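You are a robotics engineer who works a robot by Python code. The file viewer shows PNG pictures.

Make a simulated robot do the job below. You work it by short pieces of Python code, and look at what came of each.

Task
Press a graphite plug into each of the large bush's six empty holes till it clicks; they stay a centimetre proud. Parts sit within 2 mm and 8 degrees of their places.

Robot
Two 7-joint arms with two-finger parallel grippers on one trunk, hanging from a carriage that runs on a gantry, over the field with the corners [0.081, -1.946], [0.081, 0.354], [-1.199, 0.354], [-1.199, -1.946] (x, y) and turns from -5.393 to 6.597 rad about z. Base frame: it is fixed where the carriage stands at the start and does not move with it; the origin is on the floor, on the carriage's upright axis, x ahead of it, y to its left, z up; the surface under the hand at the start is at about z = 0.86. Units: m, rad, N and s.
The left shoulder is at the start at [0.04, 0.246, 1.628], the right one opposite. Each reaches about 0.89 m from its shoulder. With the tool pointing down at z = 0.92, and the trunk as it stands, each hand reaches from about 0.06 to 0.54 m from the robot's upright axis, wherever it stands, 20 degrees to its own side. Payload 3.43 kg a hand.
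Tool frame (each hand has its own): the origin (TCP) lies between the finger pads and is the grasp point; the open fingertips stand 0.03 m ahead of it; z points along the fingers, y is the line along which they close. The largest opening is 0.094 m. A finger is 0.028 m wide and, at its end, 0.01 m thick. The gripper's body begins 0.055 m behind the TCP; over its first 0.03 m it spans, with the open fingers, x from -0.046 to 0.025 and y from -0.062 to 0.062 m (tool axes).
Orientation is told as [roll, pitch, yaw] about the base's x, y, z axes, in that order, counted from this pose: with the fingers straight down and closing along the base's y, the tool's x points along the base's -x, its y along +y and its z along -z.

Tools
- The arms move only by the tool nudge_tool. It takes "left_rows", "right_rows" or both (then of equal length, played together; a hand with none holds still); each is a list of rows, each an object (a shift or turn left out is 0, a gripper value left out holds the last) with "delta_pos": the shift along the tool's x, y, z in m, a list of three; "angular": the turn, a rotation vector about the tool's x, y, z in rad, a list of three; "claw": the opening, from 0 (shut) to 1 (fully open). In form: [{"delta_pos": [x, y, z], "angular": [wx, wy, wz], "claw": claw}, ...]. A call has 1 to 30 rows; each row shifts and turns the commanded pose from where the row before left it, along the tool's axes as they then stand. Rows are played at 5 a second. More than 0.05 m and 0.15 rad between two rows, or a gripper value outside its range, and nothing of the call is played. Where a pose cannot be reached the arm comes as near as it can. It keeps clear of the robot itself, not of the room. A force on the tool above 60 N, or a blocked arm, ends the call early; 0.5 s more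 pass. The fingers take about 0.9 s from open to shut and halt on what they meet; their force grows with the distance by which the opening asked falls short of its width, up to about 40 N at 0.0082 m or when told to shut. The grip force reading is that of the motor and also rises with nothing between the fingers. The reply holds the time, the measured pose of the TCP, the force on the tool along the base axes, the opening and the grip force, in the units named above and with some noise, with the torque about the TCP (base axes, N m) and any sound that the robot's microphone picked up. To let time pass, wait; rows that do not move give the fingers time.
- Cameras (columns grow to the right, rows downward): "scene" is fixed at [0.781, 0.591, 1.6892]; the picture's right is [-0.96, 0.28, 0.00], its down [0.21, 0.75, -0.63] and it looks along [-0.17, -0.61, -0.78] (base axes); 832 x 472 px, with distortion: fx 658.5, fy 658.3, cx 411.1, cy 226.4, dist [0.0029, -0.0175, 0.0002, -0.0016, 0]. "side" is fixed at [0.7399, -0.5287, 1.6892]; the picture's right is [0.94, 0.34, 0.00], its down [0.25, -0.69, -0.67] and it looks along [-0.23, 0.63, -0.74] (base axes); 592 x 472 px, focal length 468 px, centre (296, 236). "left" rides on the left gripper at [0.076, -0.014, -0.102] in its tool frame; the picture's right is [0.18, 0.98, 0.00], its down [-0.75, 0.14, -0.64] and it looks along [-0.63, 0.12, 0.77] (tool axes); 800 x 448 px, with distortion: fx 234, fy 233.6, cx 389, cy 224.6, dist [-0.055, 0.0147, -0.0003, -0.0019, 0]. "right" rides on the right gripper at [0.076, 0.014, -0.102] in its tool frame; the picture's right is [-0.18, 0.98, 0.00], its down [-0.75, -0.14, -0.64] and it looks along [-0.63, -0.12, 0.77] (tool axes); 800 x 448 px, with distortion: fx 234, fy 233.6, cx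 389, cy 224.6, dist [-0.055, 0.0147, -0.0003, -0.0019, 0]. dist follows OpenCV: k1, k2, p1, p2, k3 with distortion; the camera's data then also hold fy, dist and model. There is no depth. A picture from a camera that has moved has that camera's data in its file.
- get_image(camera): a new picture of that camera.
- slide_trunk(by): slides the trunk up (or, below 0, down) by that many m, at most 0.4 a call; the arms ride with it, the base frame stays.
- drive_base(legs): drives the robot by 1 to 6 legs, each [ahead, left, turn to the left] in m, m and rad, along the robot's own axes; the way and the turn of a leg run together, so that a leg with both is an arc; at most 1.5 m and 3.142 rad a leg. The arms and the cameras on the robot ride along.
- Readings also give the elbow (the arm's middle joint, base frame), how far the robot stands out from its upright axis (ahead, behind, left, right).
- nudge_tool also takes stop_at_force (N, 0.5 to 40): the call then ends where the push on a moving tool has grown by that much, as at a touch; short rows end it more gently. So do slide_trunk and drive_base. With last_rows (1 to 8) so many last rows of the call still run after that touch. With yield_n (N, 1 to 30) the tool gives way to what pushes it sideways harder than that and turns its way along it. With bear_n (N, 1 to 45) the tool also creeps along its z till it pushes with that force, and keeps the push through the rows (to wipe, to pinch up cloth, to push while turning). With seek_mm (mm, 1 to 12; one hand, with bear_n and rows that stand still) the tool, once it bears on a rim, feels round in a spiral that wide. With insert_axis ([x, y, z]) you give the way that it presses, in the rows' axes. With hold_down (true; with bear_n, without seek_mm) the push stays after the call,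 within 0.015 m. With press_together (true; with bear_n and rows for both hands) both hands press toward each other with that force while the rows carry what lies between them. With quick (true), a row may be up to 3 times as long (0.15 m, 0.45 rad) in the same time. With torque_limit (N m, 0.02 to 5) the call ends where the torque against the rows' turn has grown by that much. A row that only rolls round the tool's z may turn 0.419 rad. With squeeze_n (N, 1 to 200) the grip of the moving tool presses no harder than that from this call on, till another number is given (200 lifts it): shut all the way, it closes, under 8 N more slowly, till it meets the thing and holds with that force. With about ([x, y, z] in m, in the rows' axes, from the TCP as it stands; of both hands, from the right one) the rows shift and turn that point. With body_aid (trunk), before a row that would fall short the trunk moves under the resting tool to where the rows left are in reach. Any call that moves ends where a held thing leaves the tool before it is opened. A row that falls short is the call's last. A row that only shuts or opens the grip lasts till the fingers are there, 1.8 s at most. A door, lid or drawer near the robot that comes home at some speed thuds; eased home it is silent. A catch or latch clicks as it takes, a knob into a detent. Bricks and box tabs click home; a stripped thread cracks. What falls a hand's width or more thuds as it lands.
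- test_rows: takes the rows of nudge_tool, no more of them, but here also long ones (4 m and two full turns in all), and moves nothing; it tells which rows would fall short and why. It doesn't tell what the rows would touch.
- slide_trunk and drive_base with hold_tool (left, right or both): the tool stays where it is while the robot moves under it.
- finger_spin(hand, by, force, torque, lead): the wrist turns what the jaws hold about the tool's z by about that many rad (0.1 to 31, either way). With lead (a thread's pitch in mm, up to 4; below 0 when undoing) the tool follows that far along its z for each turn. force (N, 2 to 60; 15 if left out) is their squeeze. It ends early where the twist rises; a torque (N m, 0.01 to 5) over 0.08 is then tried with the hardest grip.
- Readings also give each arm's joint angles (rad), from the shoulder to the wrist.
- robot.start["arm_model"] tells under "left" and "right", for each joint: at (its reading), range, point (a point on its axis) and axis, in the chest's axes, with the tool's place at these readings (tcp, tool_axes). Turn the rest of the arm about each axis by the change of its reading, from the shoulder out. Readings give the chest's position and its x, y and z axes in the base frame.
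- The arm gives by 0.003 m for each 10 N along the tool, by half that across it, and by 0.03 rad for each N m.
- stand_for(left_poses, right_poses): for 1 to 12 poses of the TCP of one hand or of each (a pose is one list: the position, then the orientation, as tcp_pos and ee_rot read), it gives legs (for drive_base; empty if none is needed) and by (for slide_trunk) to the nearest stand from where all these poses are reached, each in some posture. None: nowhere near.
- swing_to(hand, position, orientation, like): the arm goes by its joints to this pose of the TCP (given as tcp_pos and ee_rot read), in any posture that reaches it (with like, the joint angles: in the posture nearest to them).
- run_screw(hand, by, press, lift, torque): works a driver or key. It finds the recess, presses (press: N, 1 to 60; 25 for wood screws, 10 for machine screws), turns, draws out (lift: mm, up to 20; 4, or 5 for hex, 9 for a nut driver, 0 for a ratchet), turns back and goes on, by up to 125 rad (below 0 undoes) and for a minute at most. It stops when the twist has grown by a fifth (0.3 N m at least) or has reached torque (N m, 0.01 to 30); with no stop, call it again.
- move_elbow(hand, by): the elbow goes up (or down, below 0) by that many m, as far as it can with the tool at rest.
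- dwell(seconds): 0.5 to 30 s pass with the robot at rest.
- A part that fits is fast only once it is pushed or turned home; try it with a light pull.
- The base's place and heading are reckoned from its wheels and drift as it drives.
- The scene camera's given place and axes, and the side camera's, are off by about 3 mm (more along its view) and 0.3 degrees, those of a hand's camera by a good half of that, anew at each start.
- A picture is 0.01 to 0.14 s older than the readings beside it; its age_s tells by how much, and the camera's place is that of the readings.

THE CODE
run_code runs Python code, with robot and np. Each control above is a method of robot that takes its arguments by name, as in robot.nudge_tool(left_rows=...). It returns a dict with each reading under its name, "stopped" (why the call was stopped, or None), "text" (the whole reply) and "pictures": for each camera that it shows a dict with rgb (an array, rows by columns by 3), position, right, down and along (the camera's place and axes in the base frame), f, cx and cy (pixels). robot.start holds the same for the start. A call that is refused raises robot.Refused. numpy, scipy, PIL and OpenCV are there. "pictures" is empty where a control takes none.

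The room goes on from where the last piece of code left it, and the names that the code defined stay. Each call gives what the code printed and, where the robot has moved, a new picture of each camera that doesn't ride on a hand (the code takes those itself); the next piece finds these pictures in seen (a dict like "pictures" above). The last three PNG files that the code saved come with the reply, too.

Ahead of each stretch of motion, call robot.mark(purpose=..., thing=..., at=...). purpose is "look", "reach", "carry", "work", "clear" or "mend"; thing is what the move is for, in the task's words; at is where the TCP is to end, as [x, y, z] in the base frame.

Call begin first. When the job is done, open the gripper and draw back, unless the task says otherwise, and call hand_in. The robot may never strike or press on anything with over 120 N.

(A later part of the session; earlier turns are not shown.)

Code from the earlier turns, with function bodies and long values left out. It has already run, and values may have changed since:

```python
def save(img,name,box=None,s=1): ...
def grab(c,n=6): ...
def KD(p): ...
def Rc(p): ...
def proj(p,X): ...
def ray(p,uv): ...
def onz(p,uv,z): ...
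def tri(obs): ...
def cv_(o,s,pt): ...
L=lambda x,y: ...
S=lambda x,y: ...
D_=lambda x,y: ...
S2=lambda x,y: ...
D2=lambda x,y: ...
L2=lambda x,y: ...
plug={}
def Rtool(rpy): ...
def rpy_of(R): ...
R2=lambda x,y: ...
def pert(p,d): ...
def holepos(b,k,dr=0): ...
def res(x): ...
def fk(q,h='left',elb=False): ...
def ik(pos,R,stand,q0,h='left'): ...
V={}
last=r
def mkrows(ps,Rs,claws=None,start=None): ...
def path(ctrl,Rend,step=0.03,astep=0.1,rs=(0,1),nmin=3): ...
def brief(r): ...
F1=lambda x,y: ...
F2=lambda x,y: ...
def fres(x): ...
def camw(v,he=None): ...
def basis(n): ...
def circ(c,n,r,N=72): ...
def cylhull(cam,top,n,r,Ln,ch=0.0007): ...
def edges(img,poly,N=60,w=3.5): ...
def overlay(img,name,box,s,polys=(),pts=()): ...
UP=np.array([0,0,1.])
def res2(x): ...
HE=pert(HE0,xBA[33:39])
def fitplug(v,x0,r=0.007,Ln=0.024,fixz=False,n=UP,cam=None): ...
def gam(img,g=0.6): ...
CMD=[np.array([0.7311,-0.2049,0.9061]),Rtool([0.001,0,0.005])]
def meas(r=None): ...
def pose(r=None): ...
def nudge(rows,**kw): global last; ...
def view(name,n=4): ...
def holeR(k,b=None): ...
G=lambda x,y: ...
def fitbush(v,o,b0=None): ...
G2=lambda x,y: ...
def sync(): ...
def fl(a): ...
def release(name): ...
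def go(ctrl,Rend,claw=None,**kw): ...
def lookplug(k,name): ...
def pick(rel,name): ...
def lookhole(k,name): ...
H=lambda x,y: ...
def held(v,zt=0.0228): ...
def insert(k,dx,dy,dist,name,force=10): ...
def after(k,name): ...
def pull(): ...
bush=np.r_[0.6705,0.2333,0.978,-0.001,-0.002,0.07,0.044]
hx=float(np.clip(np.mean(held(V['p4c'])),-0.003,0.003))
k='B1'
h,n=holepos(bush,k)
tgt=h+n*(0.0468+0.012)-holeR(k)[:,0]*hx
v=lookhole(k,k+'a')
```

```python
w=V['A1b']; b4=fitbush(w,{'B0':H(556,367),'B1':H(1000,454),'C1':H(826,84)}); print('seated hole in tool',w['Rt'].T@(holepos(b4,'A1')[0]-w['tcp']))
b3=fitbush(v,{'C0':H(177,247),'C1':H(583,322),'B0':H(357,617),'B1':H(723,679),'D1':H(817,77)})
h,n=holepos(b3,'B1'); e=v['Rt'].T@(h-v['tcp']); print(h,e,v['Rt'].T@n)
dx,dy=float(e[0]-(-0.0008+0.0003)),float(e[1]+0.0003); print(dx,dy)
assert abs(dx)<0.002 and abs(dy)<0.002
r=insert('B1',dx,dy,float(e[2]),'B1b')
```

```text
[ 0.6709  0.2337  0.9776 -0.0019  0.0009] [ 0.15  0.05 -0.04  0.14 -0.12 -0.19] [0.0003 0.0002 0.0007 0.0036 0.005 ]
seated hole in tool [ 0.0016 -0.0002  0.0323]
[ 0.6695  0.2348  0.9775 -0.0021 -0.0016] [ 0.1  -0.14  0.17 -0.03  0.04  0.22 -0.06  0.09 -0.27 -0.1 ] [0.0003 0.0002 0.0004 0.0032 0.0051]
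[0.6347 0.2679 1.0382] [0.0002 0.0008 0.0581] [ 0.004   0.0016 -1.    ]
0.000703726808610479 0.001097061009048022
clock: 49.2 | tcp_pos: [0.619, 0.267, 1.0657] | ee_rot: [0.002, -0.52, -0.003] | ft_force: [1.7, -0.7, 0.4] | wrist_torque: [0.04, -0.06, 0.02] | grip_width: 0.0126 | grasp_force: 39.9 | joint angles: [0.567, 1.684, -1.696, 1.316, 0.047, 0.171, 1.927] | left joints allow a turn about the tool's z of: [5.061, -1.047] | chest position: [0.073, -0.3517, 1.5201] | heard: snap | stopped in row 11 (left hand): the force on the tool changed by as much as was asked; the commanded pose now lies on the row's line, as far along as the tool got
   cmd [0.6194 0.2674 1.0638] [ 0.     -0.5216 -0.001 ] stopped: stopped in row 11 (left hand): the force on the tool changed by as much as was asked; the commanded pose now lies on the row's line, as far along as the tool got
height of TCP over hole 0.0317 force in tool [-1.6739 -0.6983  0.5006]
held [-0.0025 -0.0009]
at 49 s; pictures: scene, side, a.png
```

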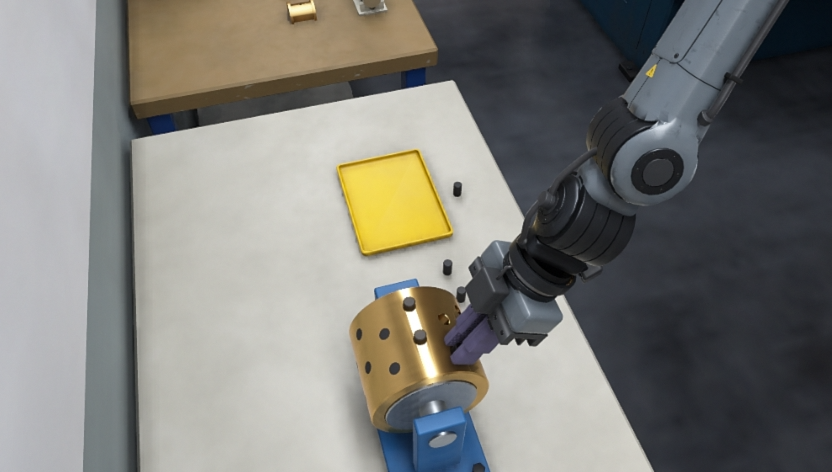

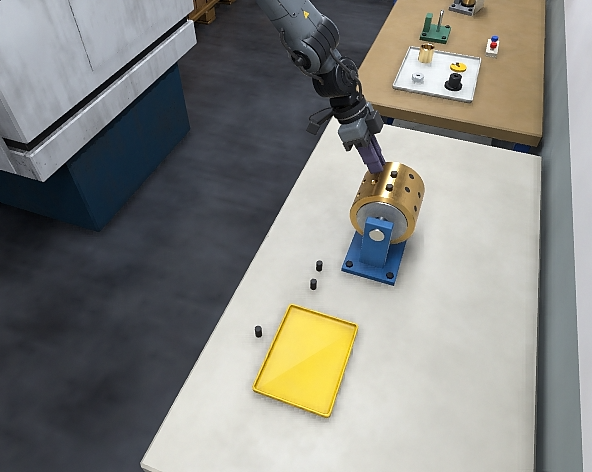

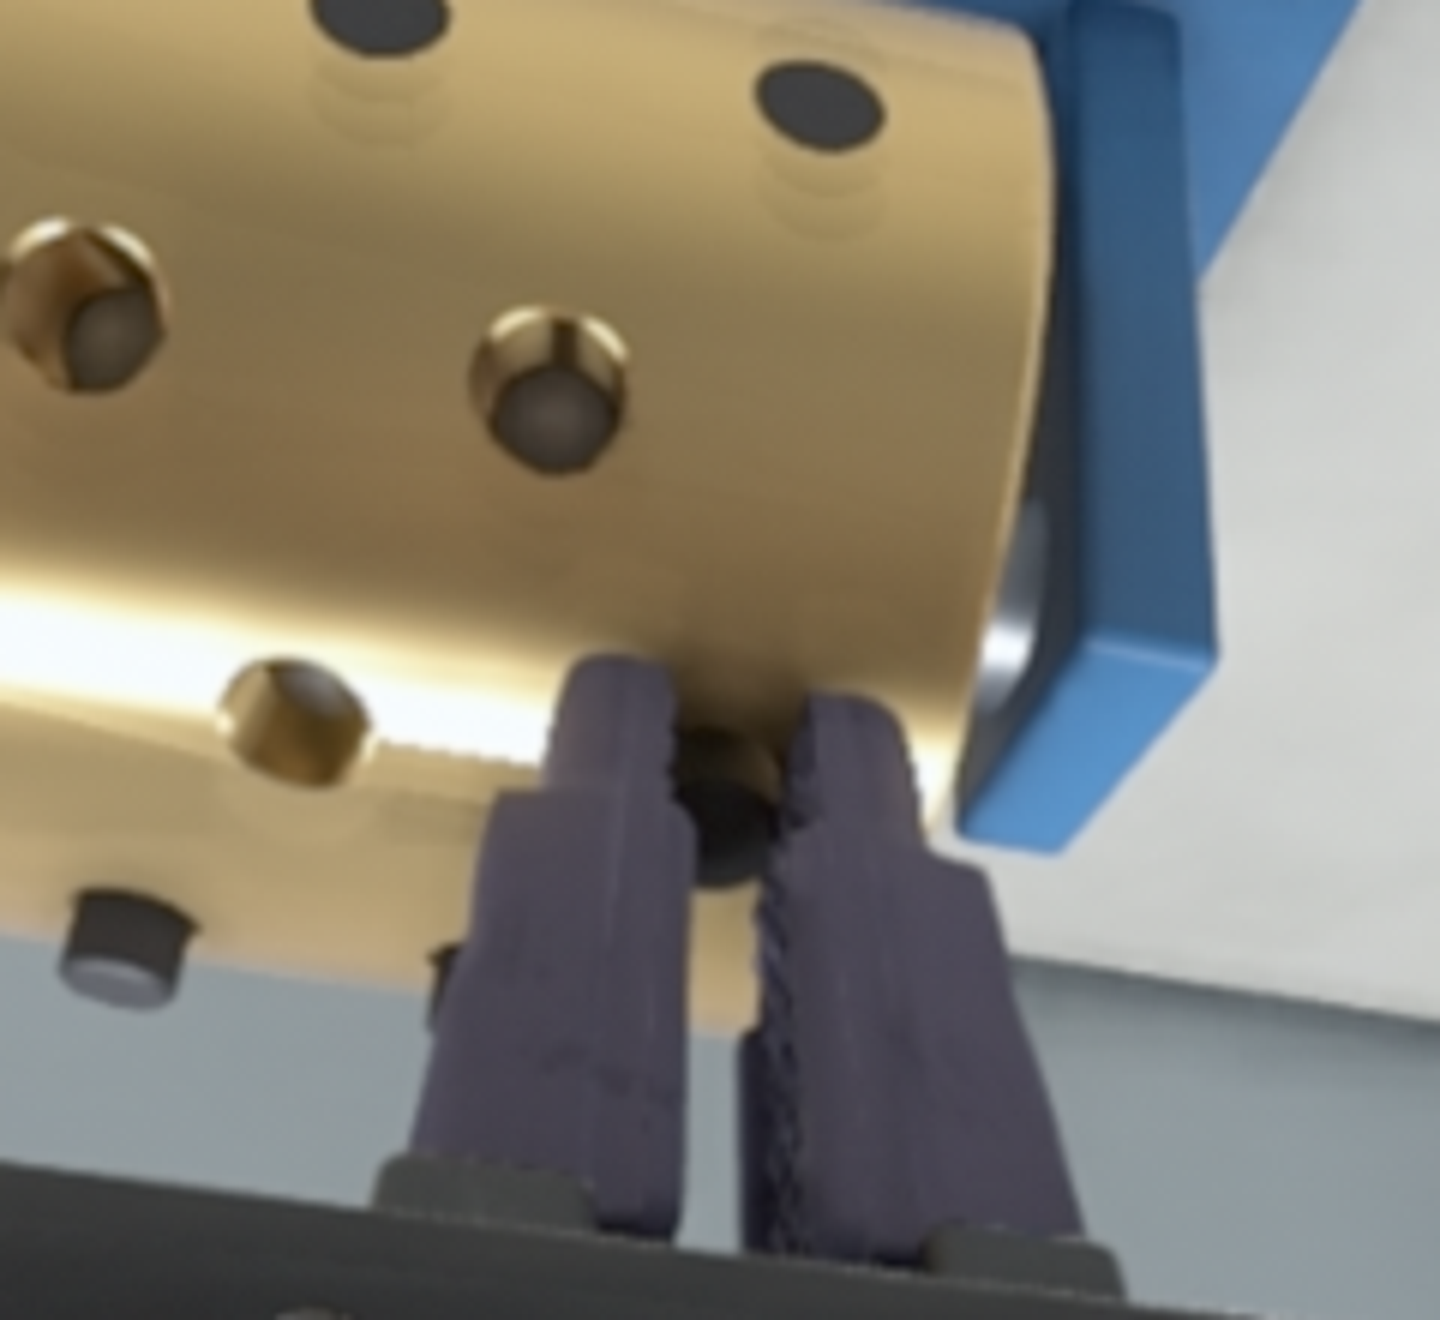

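```python
if pull():
    release('B1e')
    tgt=plug['p3']+[0,0,0.040]
    robot.mark(purpose='reach',thing='graphite plug',at=fl(plug['p3']+[0,0,0.0228]))
    go([[0.57,0.19,1.11],tgt+[0,0,0.12],tgt],Rtool([0,0,0.0]),rs=(0.05,0.85))
    rel=lookplug('p3','p3a')
```

```text
clock: 49.8 | tcp_pos: [0.6189, 0.2669, 1.0657] | ee_rot: [0.0, -0.524, -0.004] | ft_force: [4.8, -1.0, -3.4] | mean force: [4.69, 0.38, -2.87] | wrist_torque: [0.06, -0.06, 0.01] | grip_width: 0.0126 | grasp_force: 39.7 | joint angles: [0.565, 1.684, -1.698, 1.316, 0.049, 0.169, 1.927] | left joints allow a turn about the tool's z of: [5.061, -1.047] | chest position: [0.0731, -0.3518, 1.5201]
   cmd [0.6175 0.2675 1.0671] [ 0.     -0.5216 -0.001 ] stopped: None
pull 4.8 N, moved 0.0
clock: 52.1 | tcp_pos: [0.6059, 0.2662, 1.0879] | ee_rot: [0.0, -0.523, -0.003] | ft_force: [0.6, 0.0, 0.5] | wrist_torque: [0.01, -0.01, -0.02] | grip_width: 0.0305 | grasp_force: 0.1 | joint angles: [0.564, 1.768, -1.684, 1.41, 0.038, 0.161, 1.915] | left joints allow a turn about the tool's z of: [5.411, -1.222] | chest position: [0.0728, -0.3518, 1.5201]
   cmd [0.6055 0.2675 1.0879] [ 0.     -0.5216 -0.001 ] stopped: None
clock: 55.5 | tcp_pos: [0.5034, -0.104, 0.9248] | ee_rot: [0.0, 0.001, -0.004] | ft_force: [0.5, -1.3, 0.1] | wrist_torque: [0.0, -0.03, 0.01] | grip_width: 0.0305 | grasp_force: 0.0 | joint angles: [0.565, 1.141, -1.415, 1.67, -0.796, -0.431, 2.286] | left joints allow a turn about the tool's z of: [5.585, -0.698] | chest position: [0.0728, -0.3517, 1.5197]
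   cmd [ 0.5033 -0.1032  0.9251] [0. 0. 0.] stopped: None
p3 fixed z [ 0.5018 -0.1027  0.8851] 0.09636527762518199 free [ 0.5022 -0.1026  0.8842] 0.09604405893611556 rel [0.0015 0.0009 0.0399] rel free [0.0011 0.001  0.0408]
at 56 s; pictures: scene, side, a.png
```

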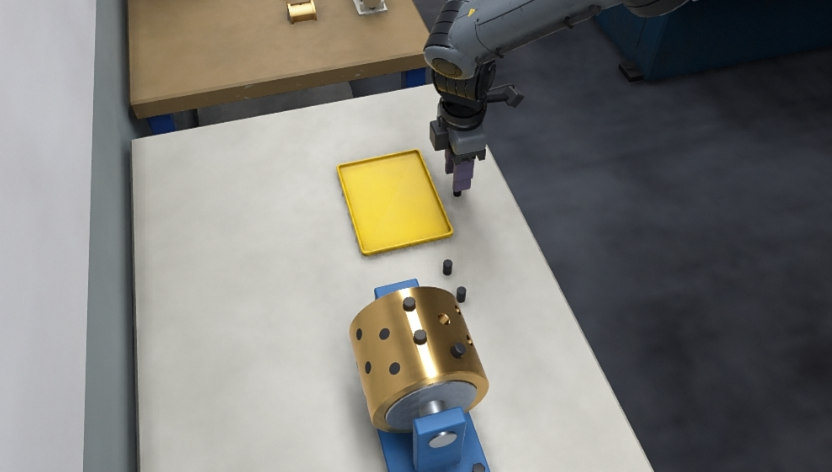

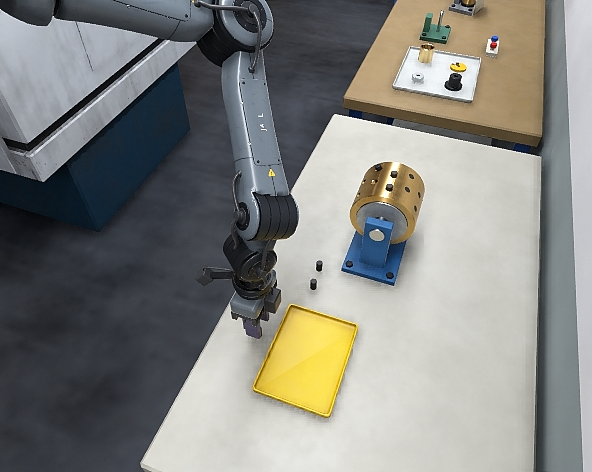

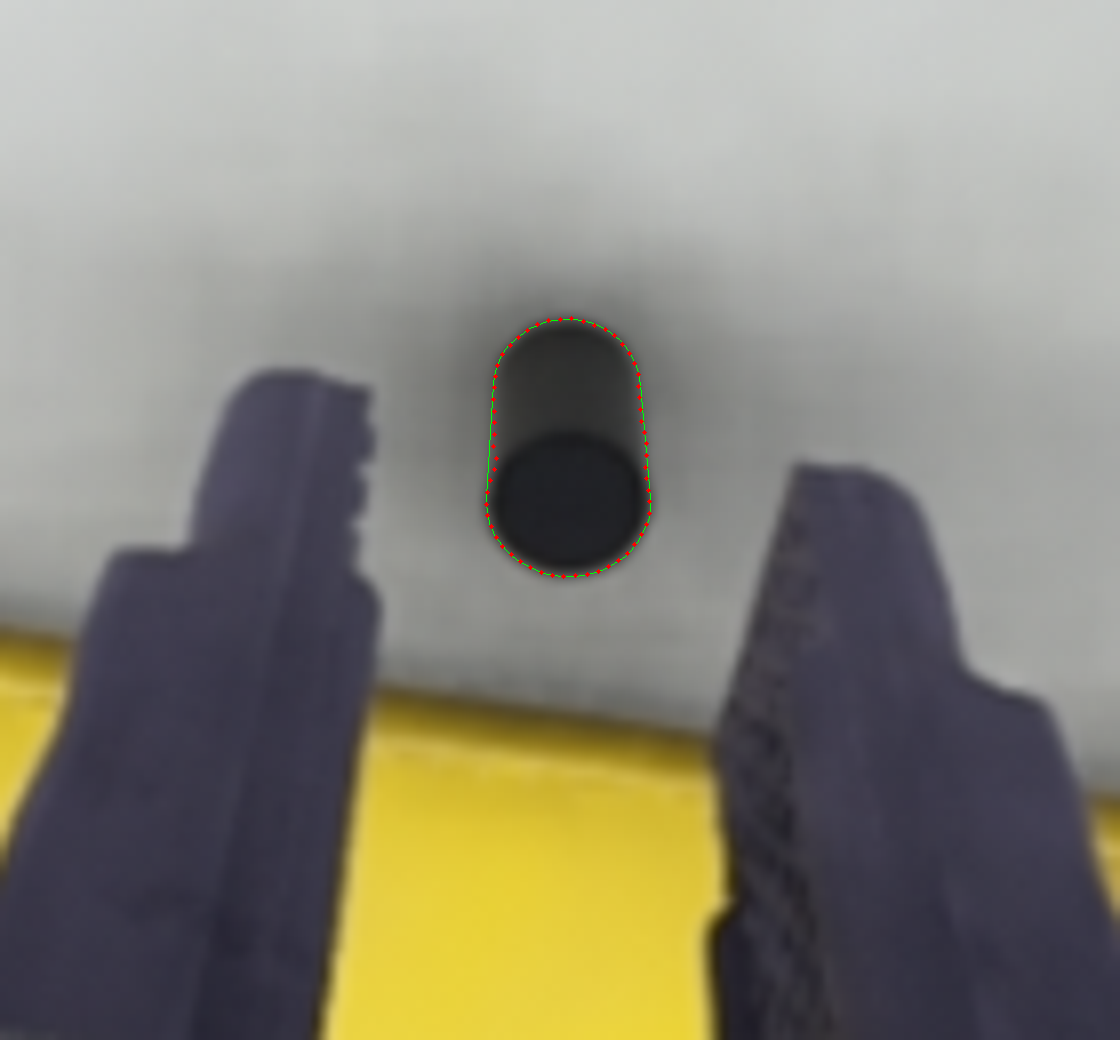

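```python
bush=np.r_[0.6698,0.2342,0.9777,-0.0015,-0.002,0.07,0.044]
pick([0.0012,0.0009,0.0401],'p3c')
hx=float(np.clip(np.mean(held(V['p3c'])),-0.003,0.003)); print(held(V['p3c']))
k='B0'; h,n=holepos(bush,k); tgt=h+n*(0.0468+0.012)-holeR(k)[:,0]*hx
robot.mark(purpose='carry',thing='graphite plug',at=fl(h+n*0.047))
go([CMD[0]+[0,0,0.09],[0.56,0.10,1.11],tgt+n*0.045,tgt],holeR(k),rs=(0.1,0.85))
v=lookhole(k,k+'a'); print(held(v))
```

```text
clock: 57.3 | tcp_pos: [0.5019, -0.1012, 0.9088] | ee_rot: [0.0, 0.001, -0.004] | ft_force: [-0.6, -0.7, -0.1] | mean force: [0.06, 0.17, -0.27] | wrist_torque: [-0.04, -0.03, 0.02] | grip_width: 0.0122 | grasp_force: 40.4 | joint angles: [0.545, 1.114, -1.422, 1.62, -0.756, -0.426, 2.255] | left joints allow a turn about the tool's z of: [5.585, -0.873] | chest position: [0.0728, -0.3517, 1.5197]
   cmd [ 0.5021 -0.1023  0.9078] [0. 0. 0.] stopped: None
[-0.0003 -0.0003]
clock: 60.7 | tcp_pos: [0.605, 0.2238, 1.0896] | ee_rot: [0.004, -0.524, -0.007] | ft_force: [0.0, -0.1, 0.7] | wrist_torque: [-0.01, 0.01, 0.03] | grip_width: 0.0122 | grasp_force: 40.0 | joint angles: [0.532, 1.792, -1.616, 1.552, 0.003, 0.044, 1.909] | left joints allow a turn about the tool's z of: [5.061, -1.222] | chest position: [0.0728, -0.3517, 1.5205]
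   cmd [0.6054 0.2233 1.0892] [ 0.     -0.5216 -0.0015] stopped: None
model hole in tool [-0.0002 -0.0003  0.0591]
[-0.0003 -0.0003]
at 61 s; pictures: scene, side, b.png, a.png, c.png
```

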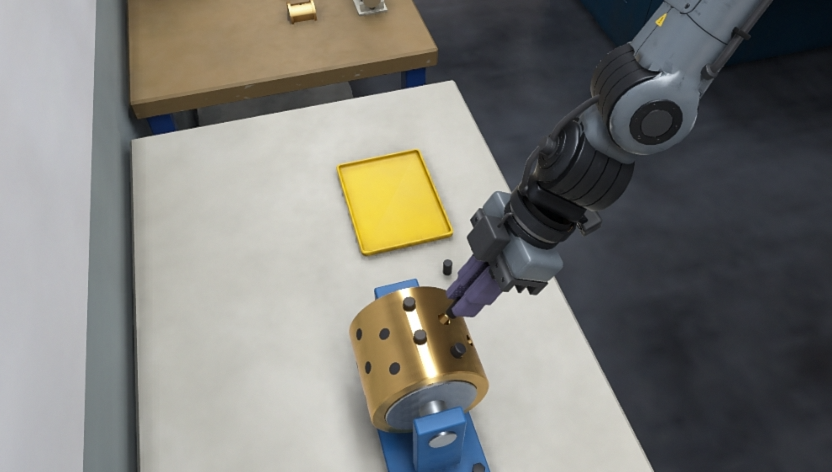

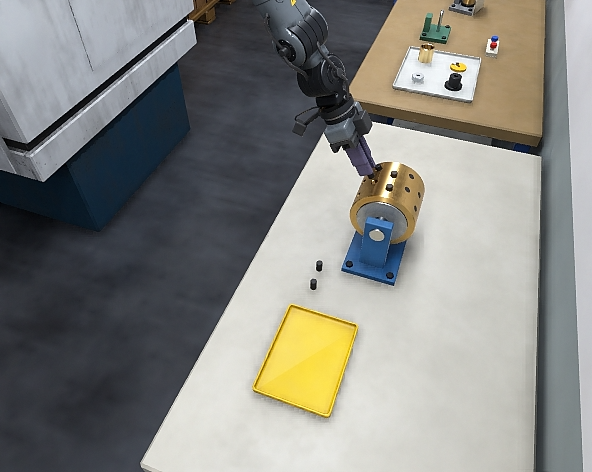

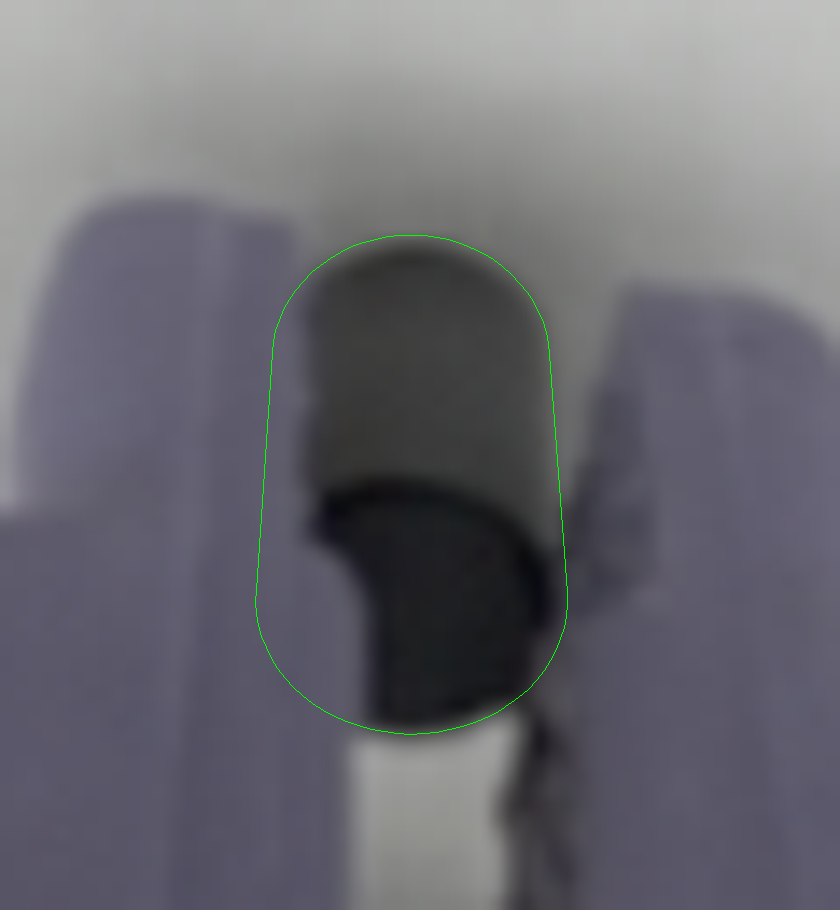

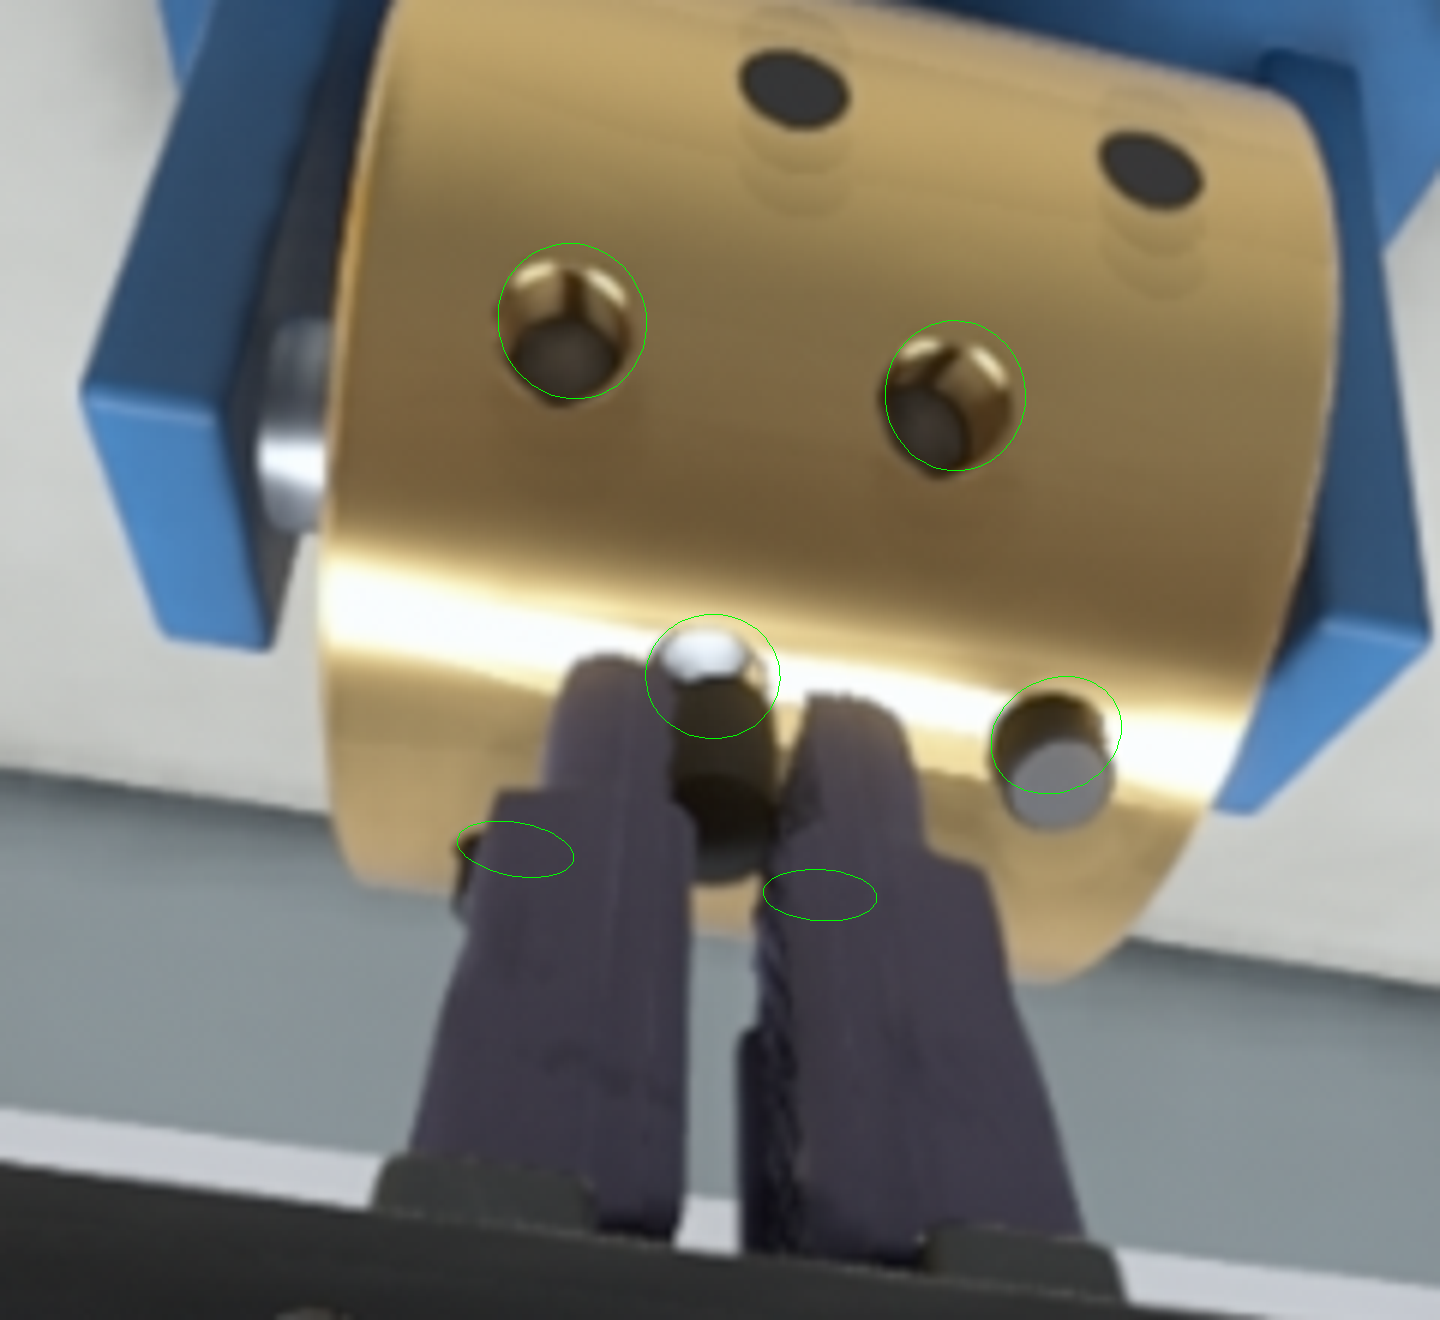

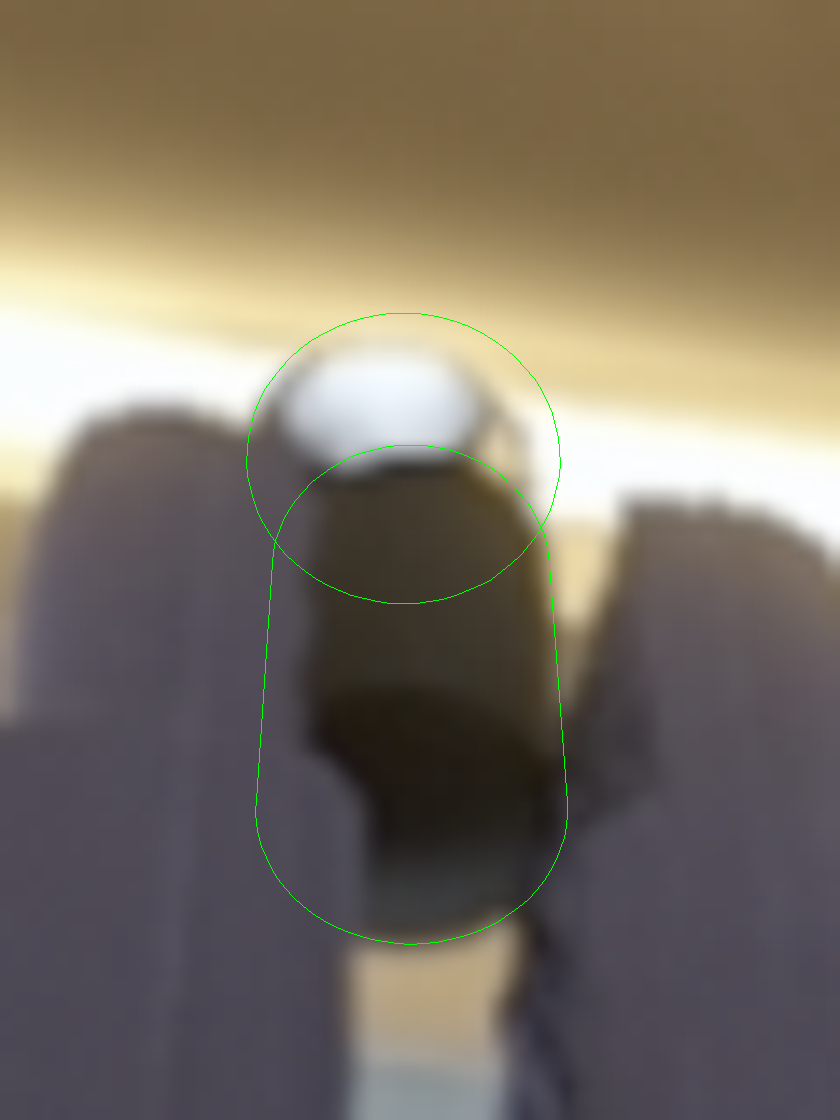

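```python
w=V['B1b']; b4=fitbush(w,{'C0':H(84,305),'C1':H(552,389),'D1':H(820,106),'B0':H(295,723)}); print('seated hole in tool',w['Rt'].T@(holepos(b4,'B1')[0]-w['tcp']))
b3=fitbush(v,{'C0':H(565,333),'C1':H(947,407),'B0':H(705,688),'D0':H(794,89),'D1':H(1150,171)})
h,n=holepos(b3,'B0'); e=v['Rt'].T@(h-v['tcp']); print(h,e,v['Rt'].T@n)
dx,dy=float(e[0]-(-0.0003+0.0002)),float(e[1]+0.0002); print(dx,dy)
assert abs(dx)<0.0025 and abs(dy)<0.002
r=insert('B0',dx,dy,float(e[2]),'B0b')
```

```text
[ 0.6699  0.2338  0.9774 -0.0044  0.0002] [-0.24 -0.06  0.12  0.16 -0.16 -0.05  0.31 -0.04] [0.0003 0.0002 0.0004 0.0033 0.0051]
seated hole in tool [-0.0004 -0.0003  0.032 ]
[ 0.6712  0.2334  0.9786 -0.0041  0.0019] [ 0.03  0.16 -0.17  0.22 -0.01 -0.15  0.17 -0.04 -0.   -0.23] [0.0003 0.0002 0.0005 0.0035 0.0049]
[0.636  0.2225 1.0392] [-0.0016 -0.0011  0.059 ] [ 0.0015  0.0025 -1.    ]
-0.0014853911928721748 -0.000873578584837108
clock: 63.7 | tcp_pos: [0.619, 0.224, 1.0667] | ee_rot: [0.001, -0.519, -0.006] | ft_force: [-3.3, -0.2, 0.8] | wrist_torque: [0.01, 0.03, 0.05] | grip_width: 0.0122 | grasp_force: 40.1 | joint angles: [0.529, 1.712, -1.609, 1.463, -0.007, 0.054, 1.915] | left joints allow a turn about the tool's z of: [5.061, -1.047] | chest position: [0.0726, -0.3516, 1.5205] | heard: snap | stopped in row 11 (left hand): the force on the tool changed by as much as was asked; the commanded pose now lies on the row's line, as far along as the tool got
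   cmd [0.6215 0.2224 1.0642] [ 0.     -0.5216 -0.0015] stopped: stopped in row 11 (left hand): the force on the tool changed by as much as was asked; the commanded pose now lies on the row's line, as far along as the tool got
height of TCP over hole 0.0325 force in tool [ 2.4623 -0.2049 -2.3377]
held [ 0.0035 -0.0003]
at 64 s; pictures: scene, side, a.png
```

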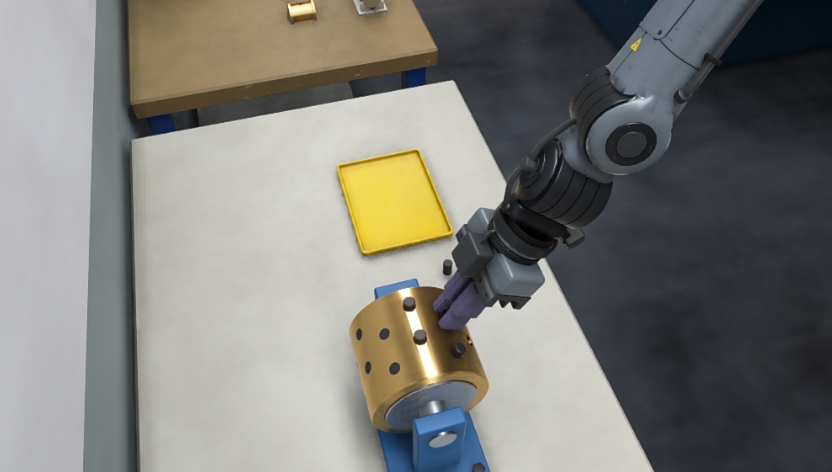

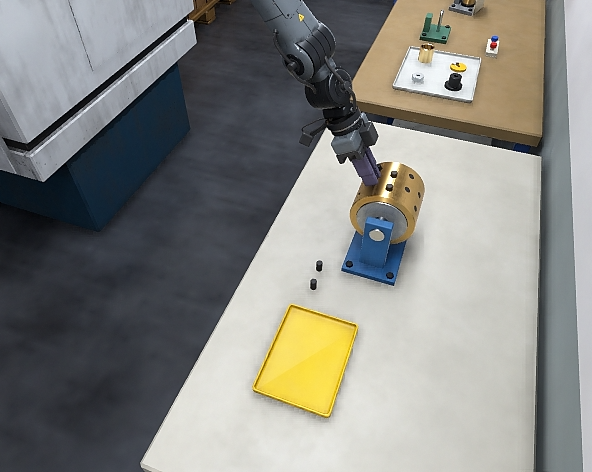

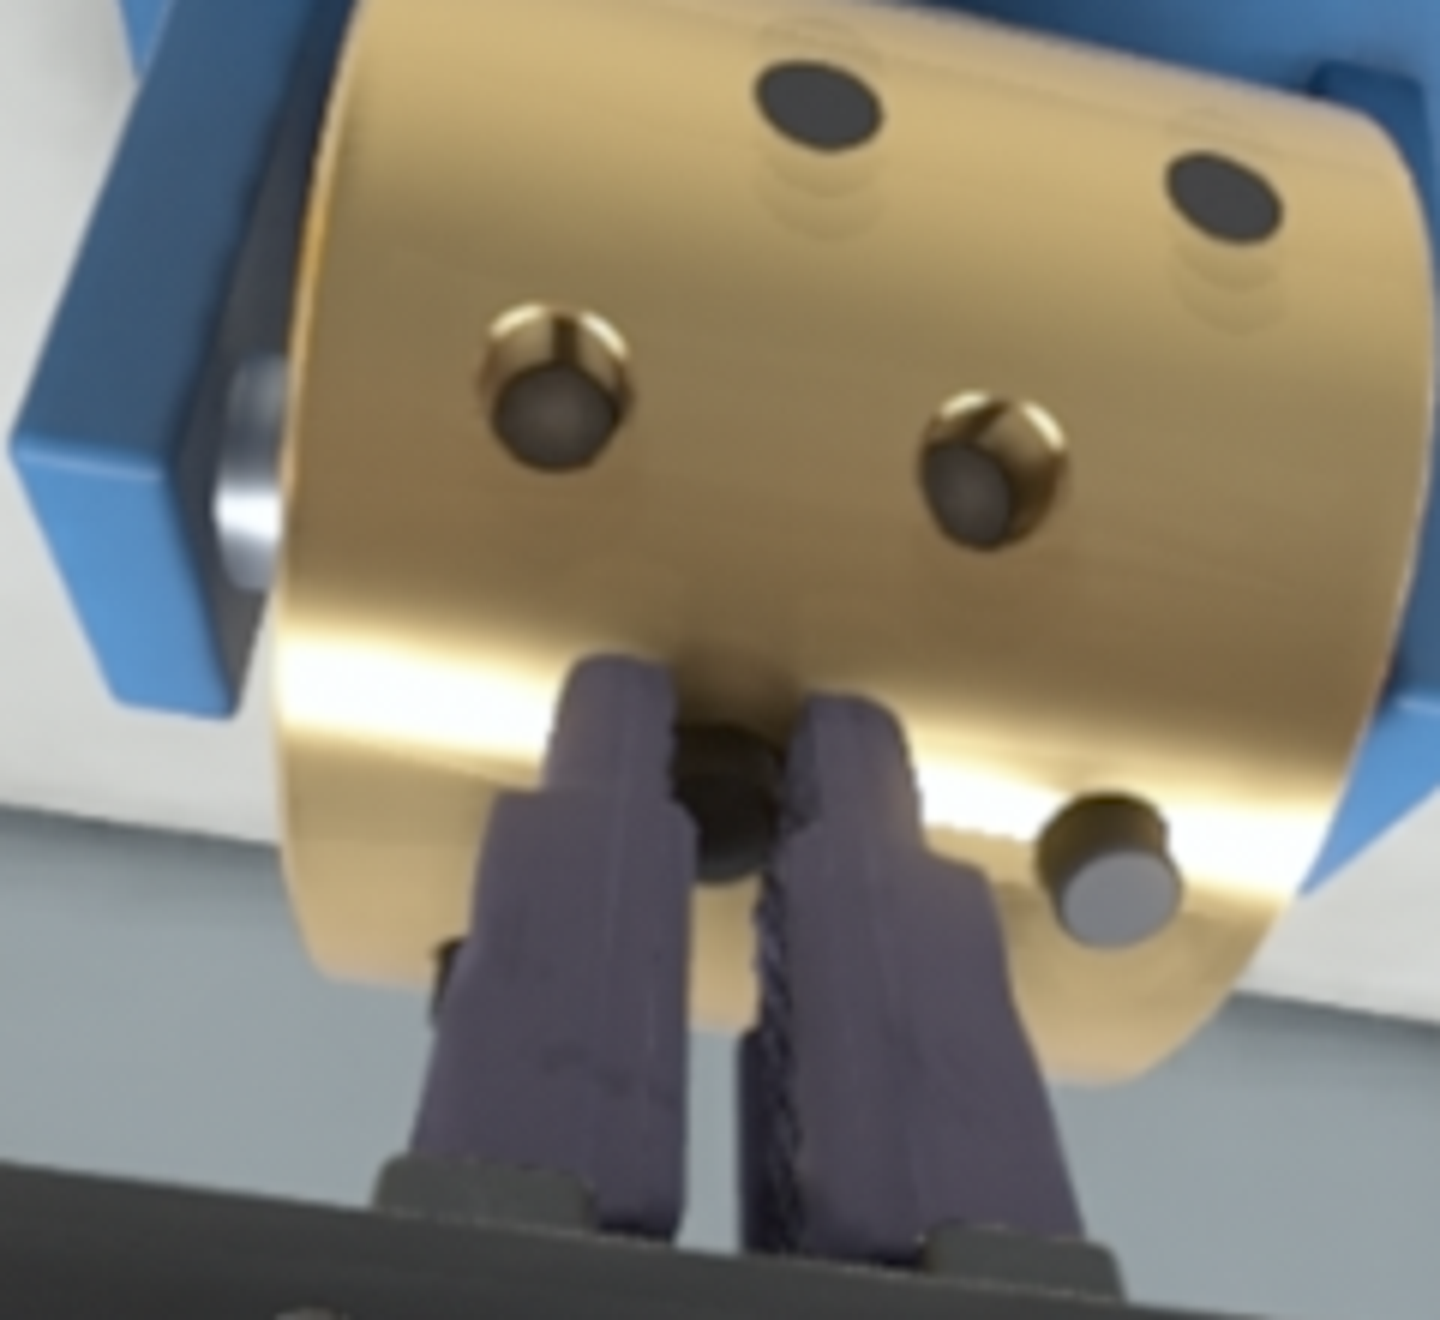

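```python
if pull():
    release('B0e')
    tgt=plug['p2']+[0,0,0.040]
    robot.mark(purpose='reach',thing='graphite plug',at=fl(plug['p2']+[0,0,0.0228]))
    go([[0.575,0.16,1.105],tgt+[0,0,0.11],tgt],Rtool([0,0,0.0]),rs=(0.05,0.85))
    rel=lookplug('p2','p2a')
```

```text
clock: 64.4 | tcp_pos: [0.6192, 0.2237, 1.0691] | ee_rot: [0.001, -0.523, -0.003] | ft_force: [-1.1, 1.3, -1.1] | mean force: [-0.1, 1.79, -3.24] | wrist_torque: [-0.03, 0.07, 0.02] | grip_width: 0.0122 | grasp_force: 40.1 | joint angles: [0.529, 1.721, -1.611, 1.475, 0.0, 0.047, 1.916] | left joints allow a turn about the tool's z of: [5.061, -1.047] | chest position: [0.0727, -0.3517, 1.5206] | heard: pop
   cmd [0.6185 0.2224 1.0694] [ 0.     -0.5216 -0.0015] stopped: None
pull 2.8 N, moved 0.002
at 64 s; pictures: scene, side
```

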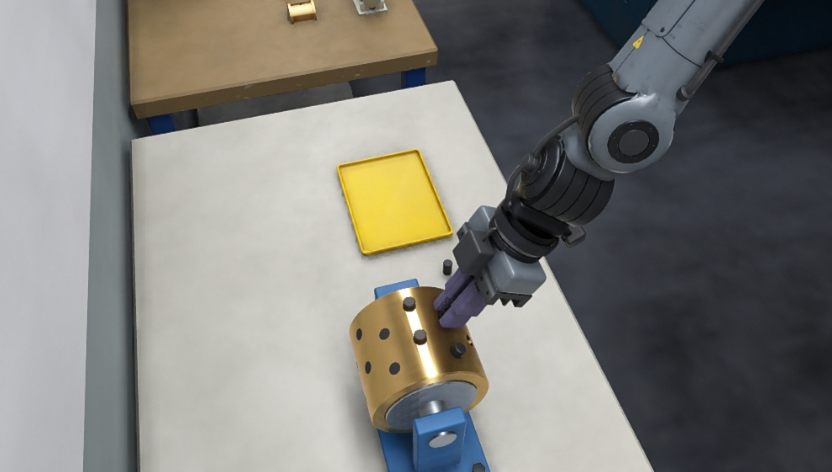

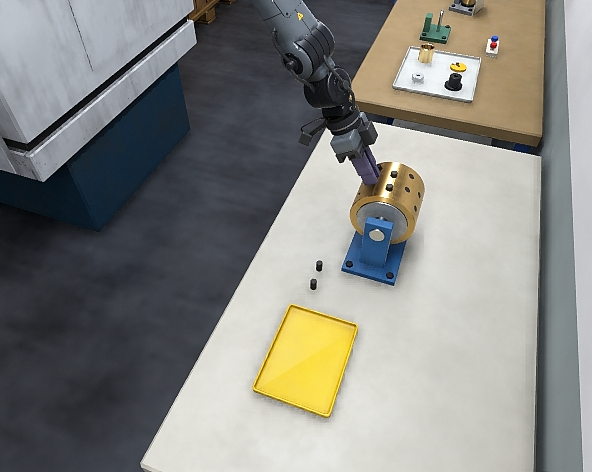

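```python
h,n=holepos(bush,'B0')
robot.mark(purpose='mend',thing='graphite plug',at=fl(h+n*0.05))
nudge([{'delta_pos':[0,0,-0.005]},{'delta_pos':[0,0,-0.006]},{'delta_pos':[0.0002,0.0002,-0.004]}])
v=view('B0f'); print(held(v))
overlay(gam(v['rgb'],0.7),'a.png',(270,50,510,270),6,[])
overlay(gam(v['rgb'],0.7),'c.png',(360,130,420,210),14,[cylhull(HE,np.array([0,0,0.0228]),-UP,0.00685,0.024)[0]])
```

```text
clock: 65.5 | tcp_pos: [0.6111, 0.2236, 1.0819] | ee_rot: [0.001, -0.527, -0.005] | ft_force: [0.0, -0.3, -0.4] | wrist_torque: [-0.03, 0.0, 0.03] | grip_width: 0.0122 | grasp_force: 40.5 | joint angles: [0.527, 1.765, -1.607, 1.522, 0.002, 0.045, 1.915] | left joints allow a turn about the tool's z of: [5.061, -1.047] | chest position: [0.0728, -0.3518, 1.5205]
   cmd [0.6108 0.2226 1.0823] [ 0.     -0.5216 -0.0015] stopped: None
[ 0.0003 -0.0002]
at 65 s; pictures: scene, side, a.png, c.png
```

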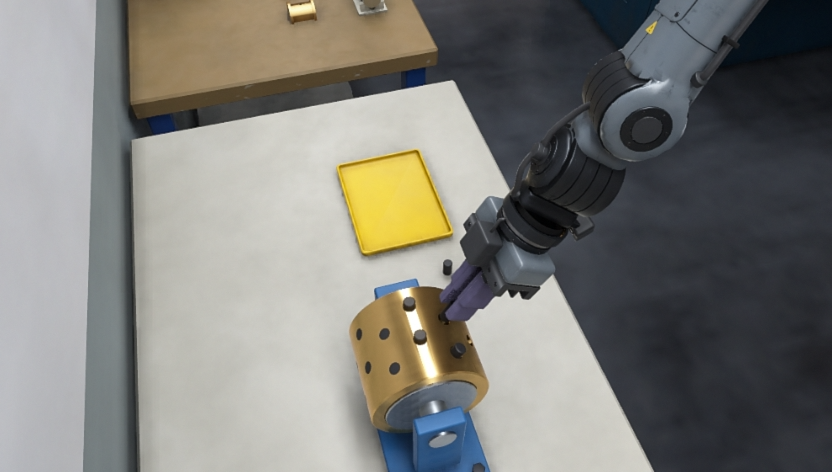

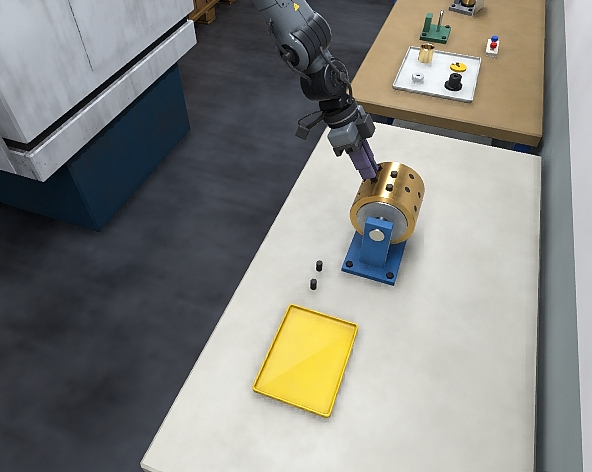

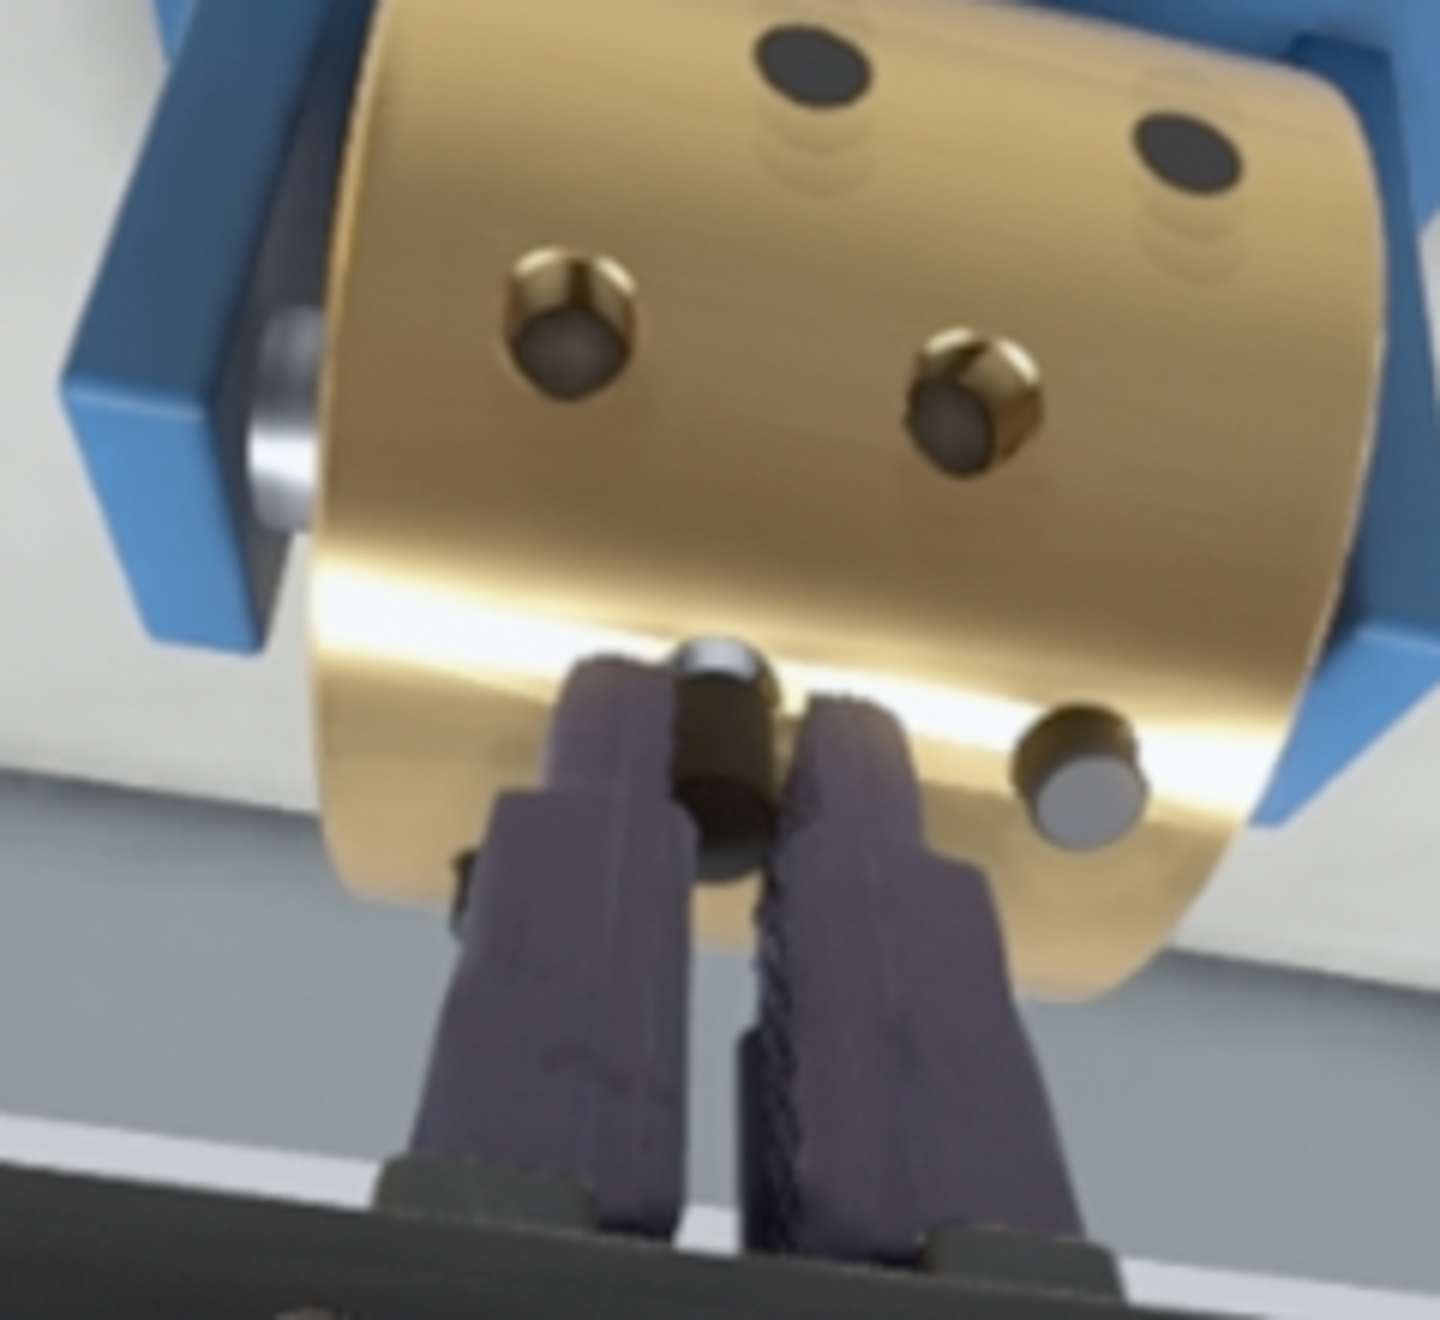

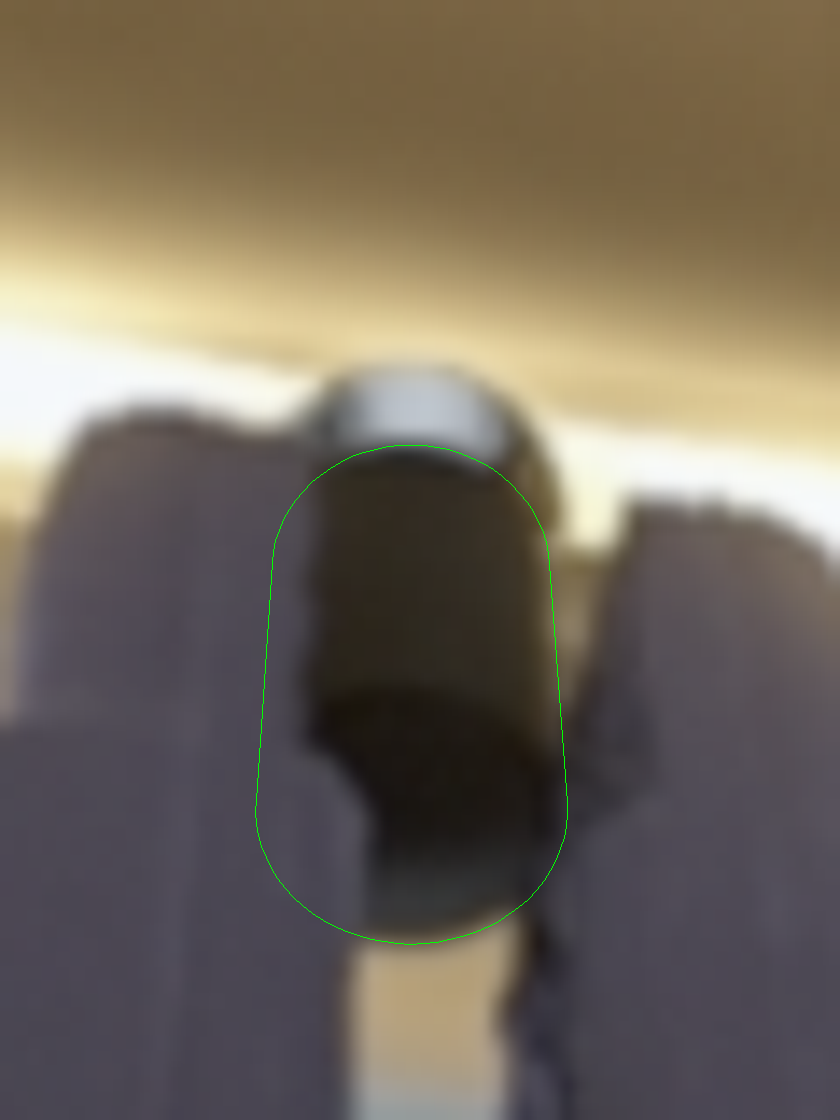

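```python
w=V['B0b']; b4=fitbush(w,{'C0':H(556,387),'C1':H(993,470),'D0':H(819,106),'D1':H(1224,197)}); es=w['Rt'].T@(holepos(b4,'B0')[0]-w['tcp']); print('seated hole in tool',es)
b3=fitbush(v,{'C0':H(571,323),'C1':H(974,402),'D0':H(813,66),'D1':H(1188,153)})
h,n=holepos(b3,'B0'); e=v['Rt'].T@(h-v['tcp']); print(h,e,e-es)
d=e-es; assert abs(d[0])<0.002 and abs(d[1])<0.002
robot.mark(purpose='mend',thing='graphite plug',at=fl(h+n*0.032))
rest=float(d[2]+0.0035-0.002)
r=nudge([{'delta_pos':[float(d[0]),float(d[1]),0.002]}]+[{'delta_pos':[0,0,rest/9]}]*9,stop_at_force=12)
if r['stopped']: sync()
after('B0','B0g')
```

```text
[ 0.6713  0.2341  0.9776 -0.001   0.0009] [ 0.01  0.09  0.02  0.16  0.14 -0.18 -0.18 -0.08] [0.0003 0.0003 0.0006 0.0036 0.0049]
seated hole in tool [-0.0004  0.      0.0333]
[ 0.6701  0.2338  0.9773 -0.0025  0.0027] [ 0.02  0.09 -0.14  0.18  0.2  -0.11 -0.07 -0.17] [0.0004 0.0003 0.0006 0.0037 0.0049]
[0.6349 0.2229 1.0378] [ 0.0016 -0.0001  0.0503] [ 0.002  -0.0002  0.0171]
clock: 68.3 | tcp_pos: [0.6189, 0.2234, 1.0666] | ee_rot: [-0.001, -0.533, -0.001] | ft_force: [-0.1, -0.7, 4.0] | wrist_torque: [-0.01, -0.11, -0.01] | grip_width: 0.0122 | grasp_force: 40.1 | joint angles: [0.52, 1.712, -1.616, 1.466, 0.023, 0.049, 1.92] | left joints allow a turn about the tool's z of: [5.061, -1.047] | chest position: [0.073, -0.3516, 1.5205] | heard: snap | stopped in row 10 (left hand): the force on the tool changed by as much as was asked; the commanded pose now lies on the row's line, as far along as the tool got
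   cmd [0.6193 0.2224 1.0635] [ 0.     -0.5216 -0.0015] stopped: stopped in row 10 (left hand): the force on the tool changed by as much as was asked; the commanded pose now lies on the row's line, as far along as the tool got
height of TCP over hole 0.0324 force in tool [-1.9073 -0.7001 -3.5174]
held [ 0.0034 -0.0003]
at 68 s; pictures: scene, side, a.png
```

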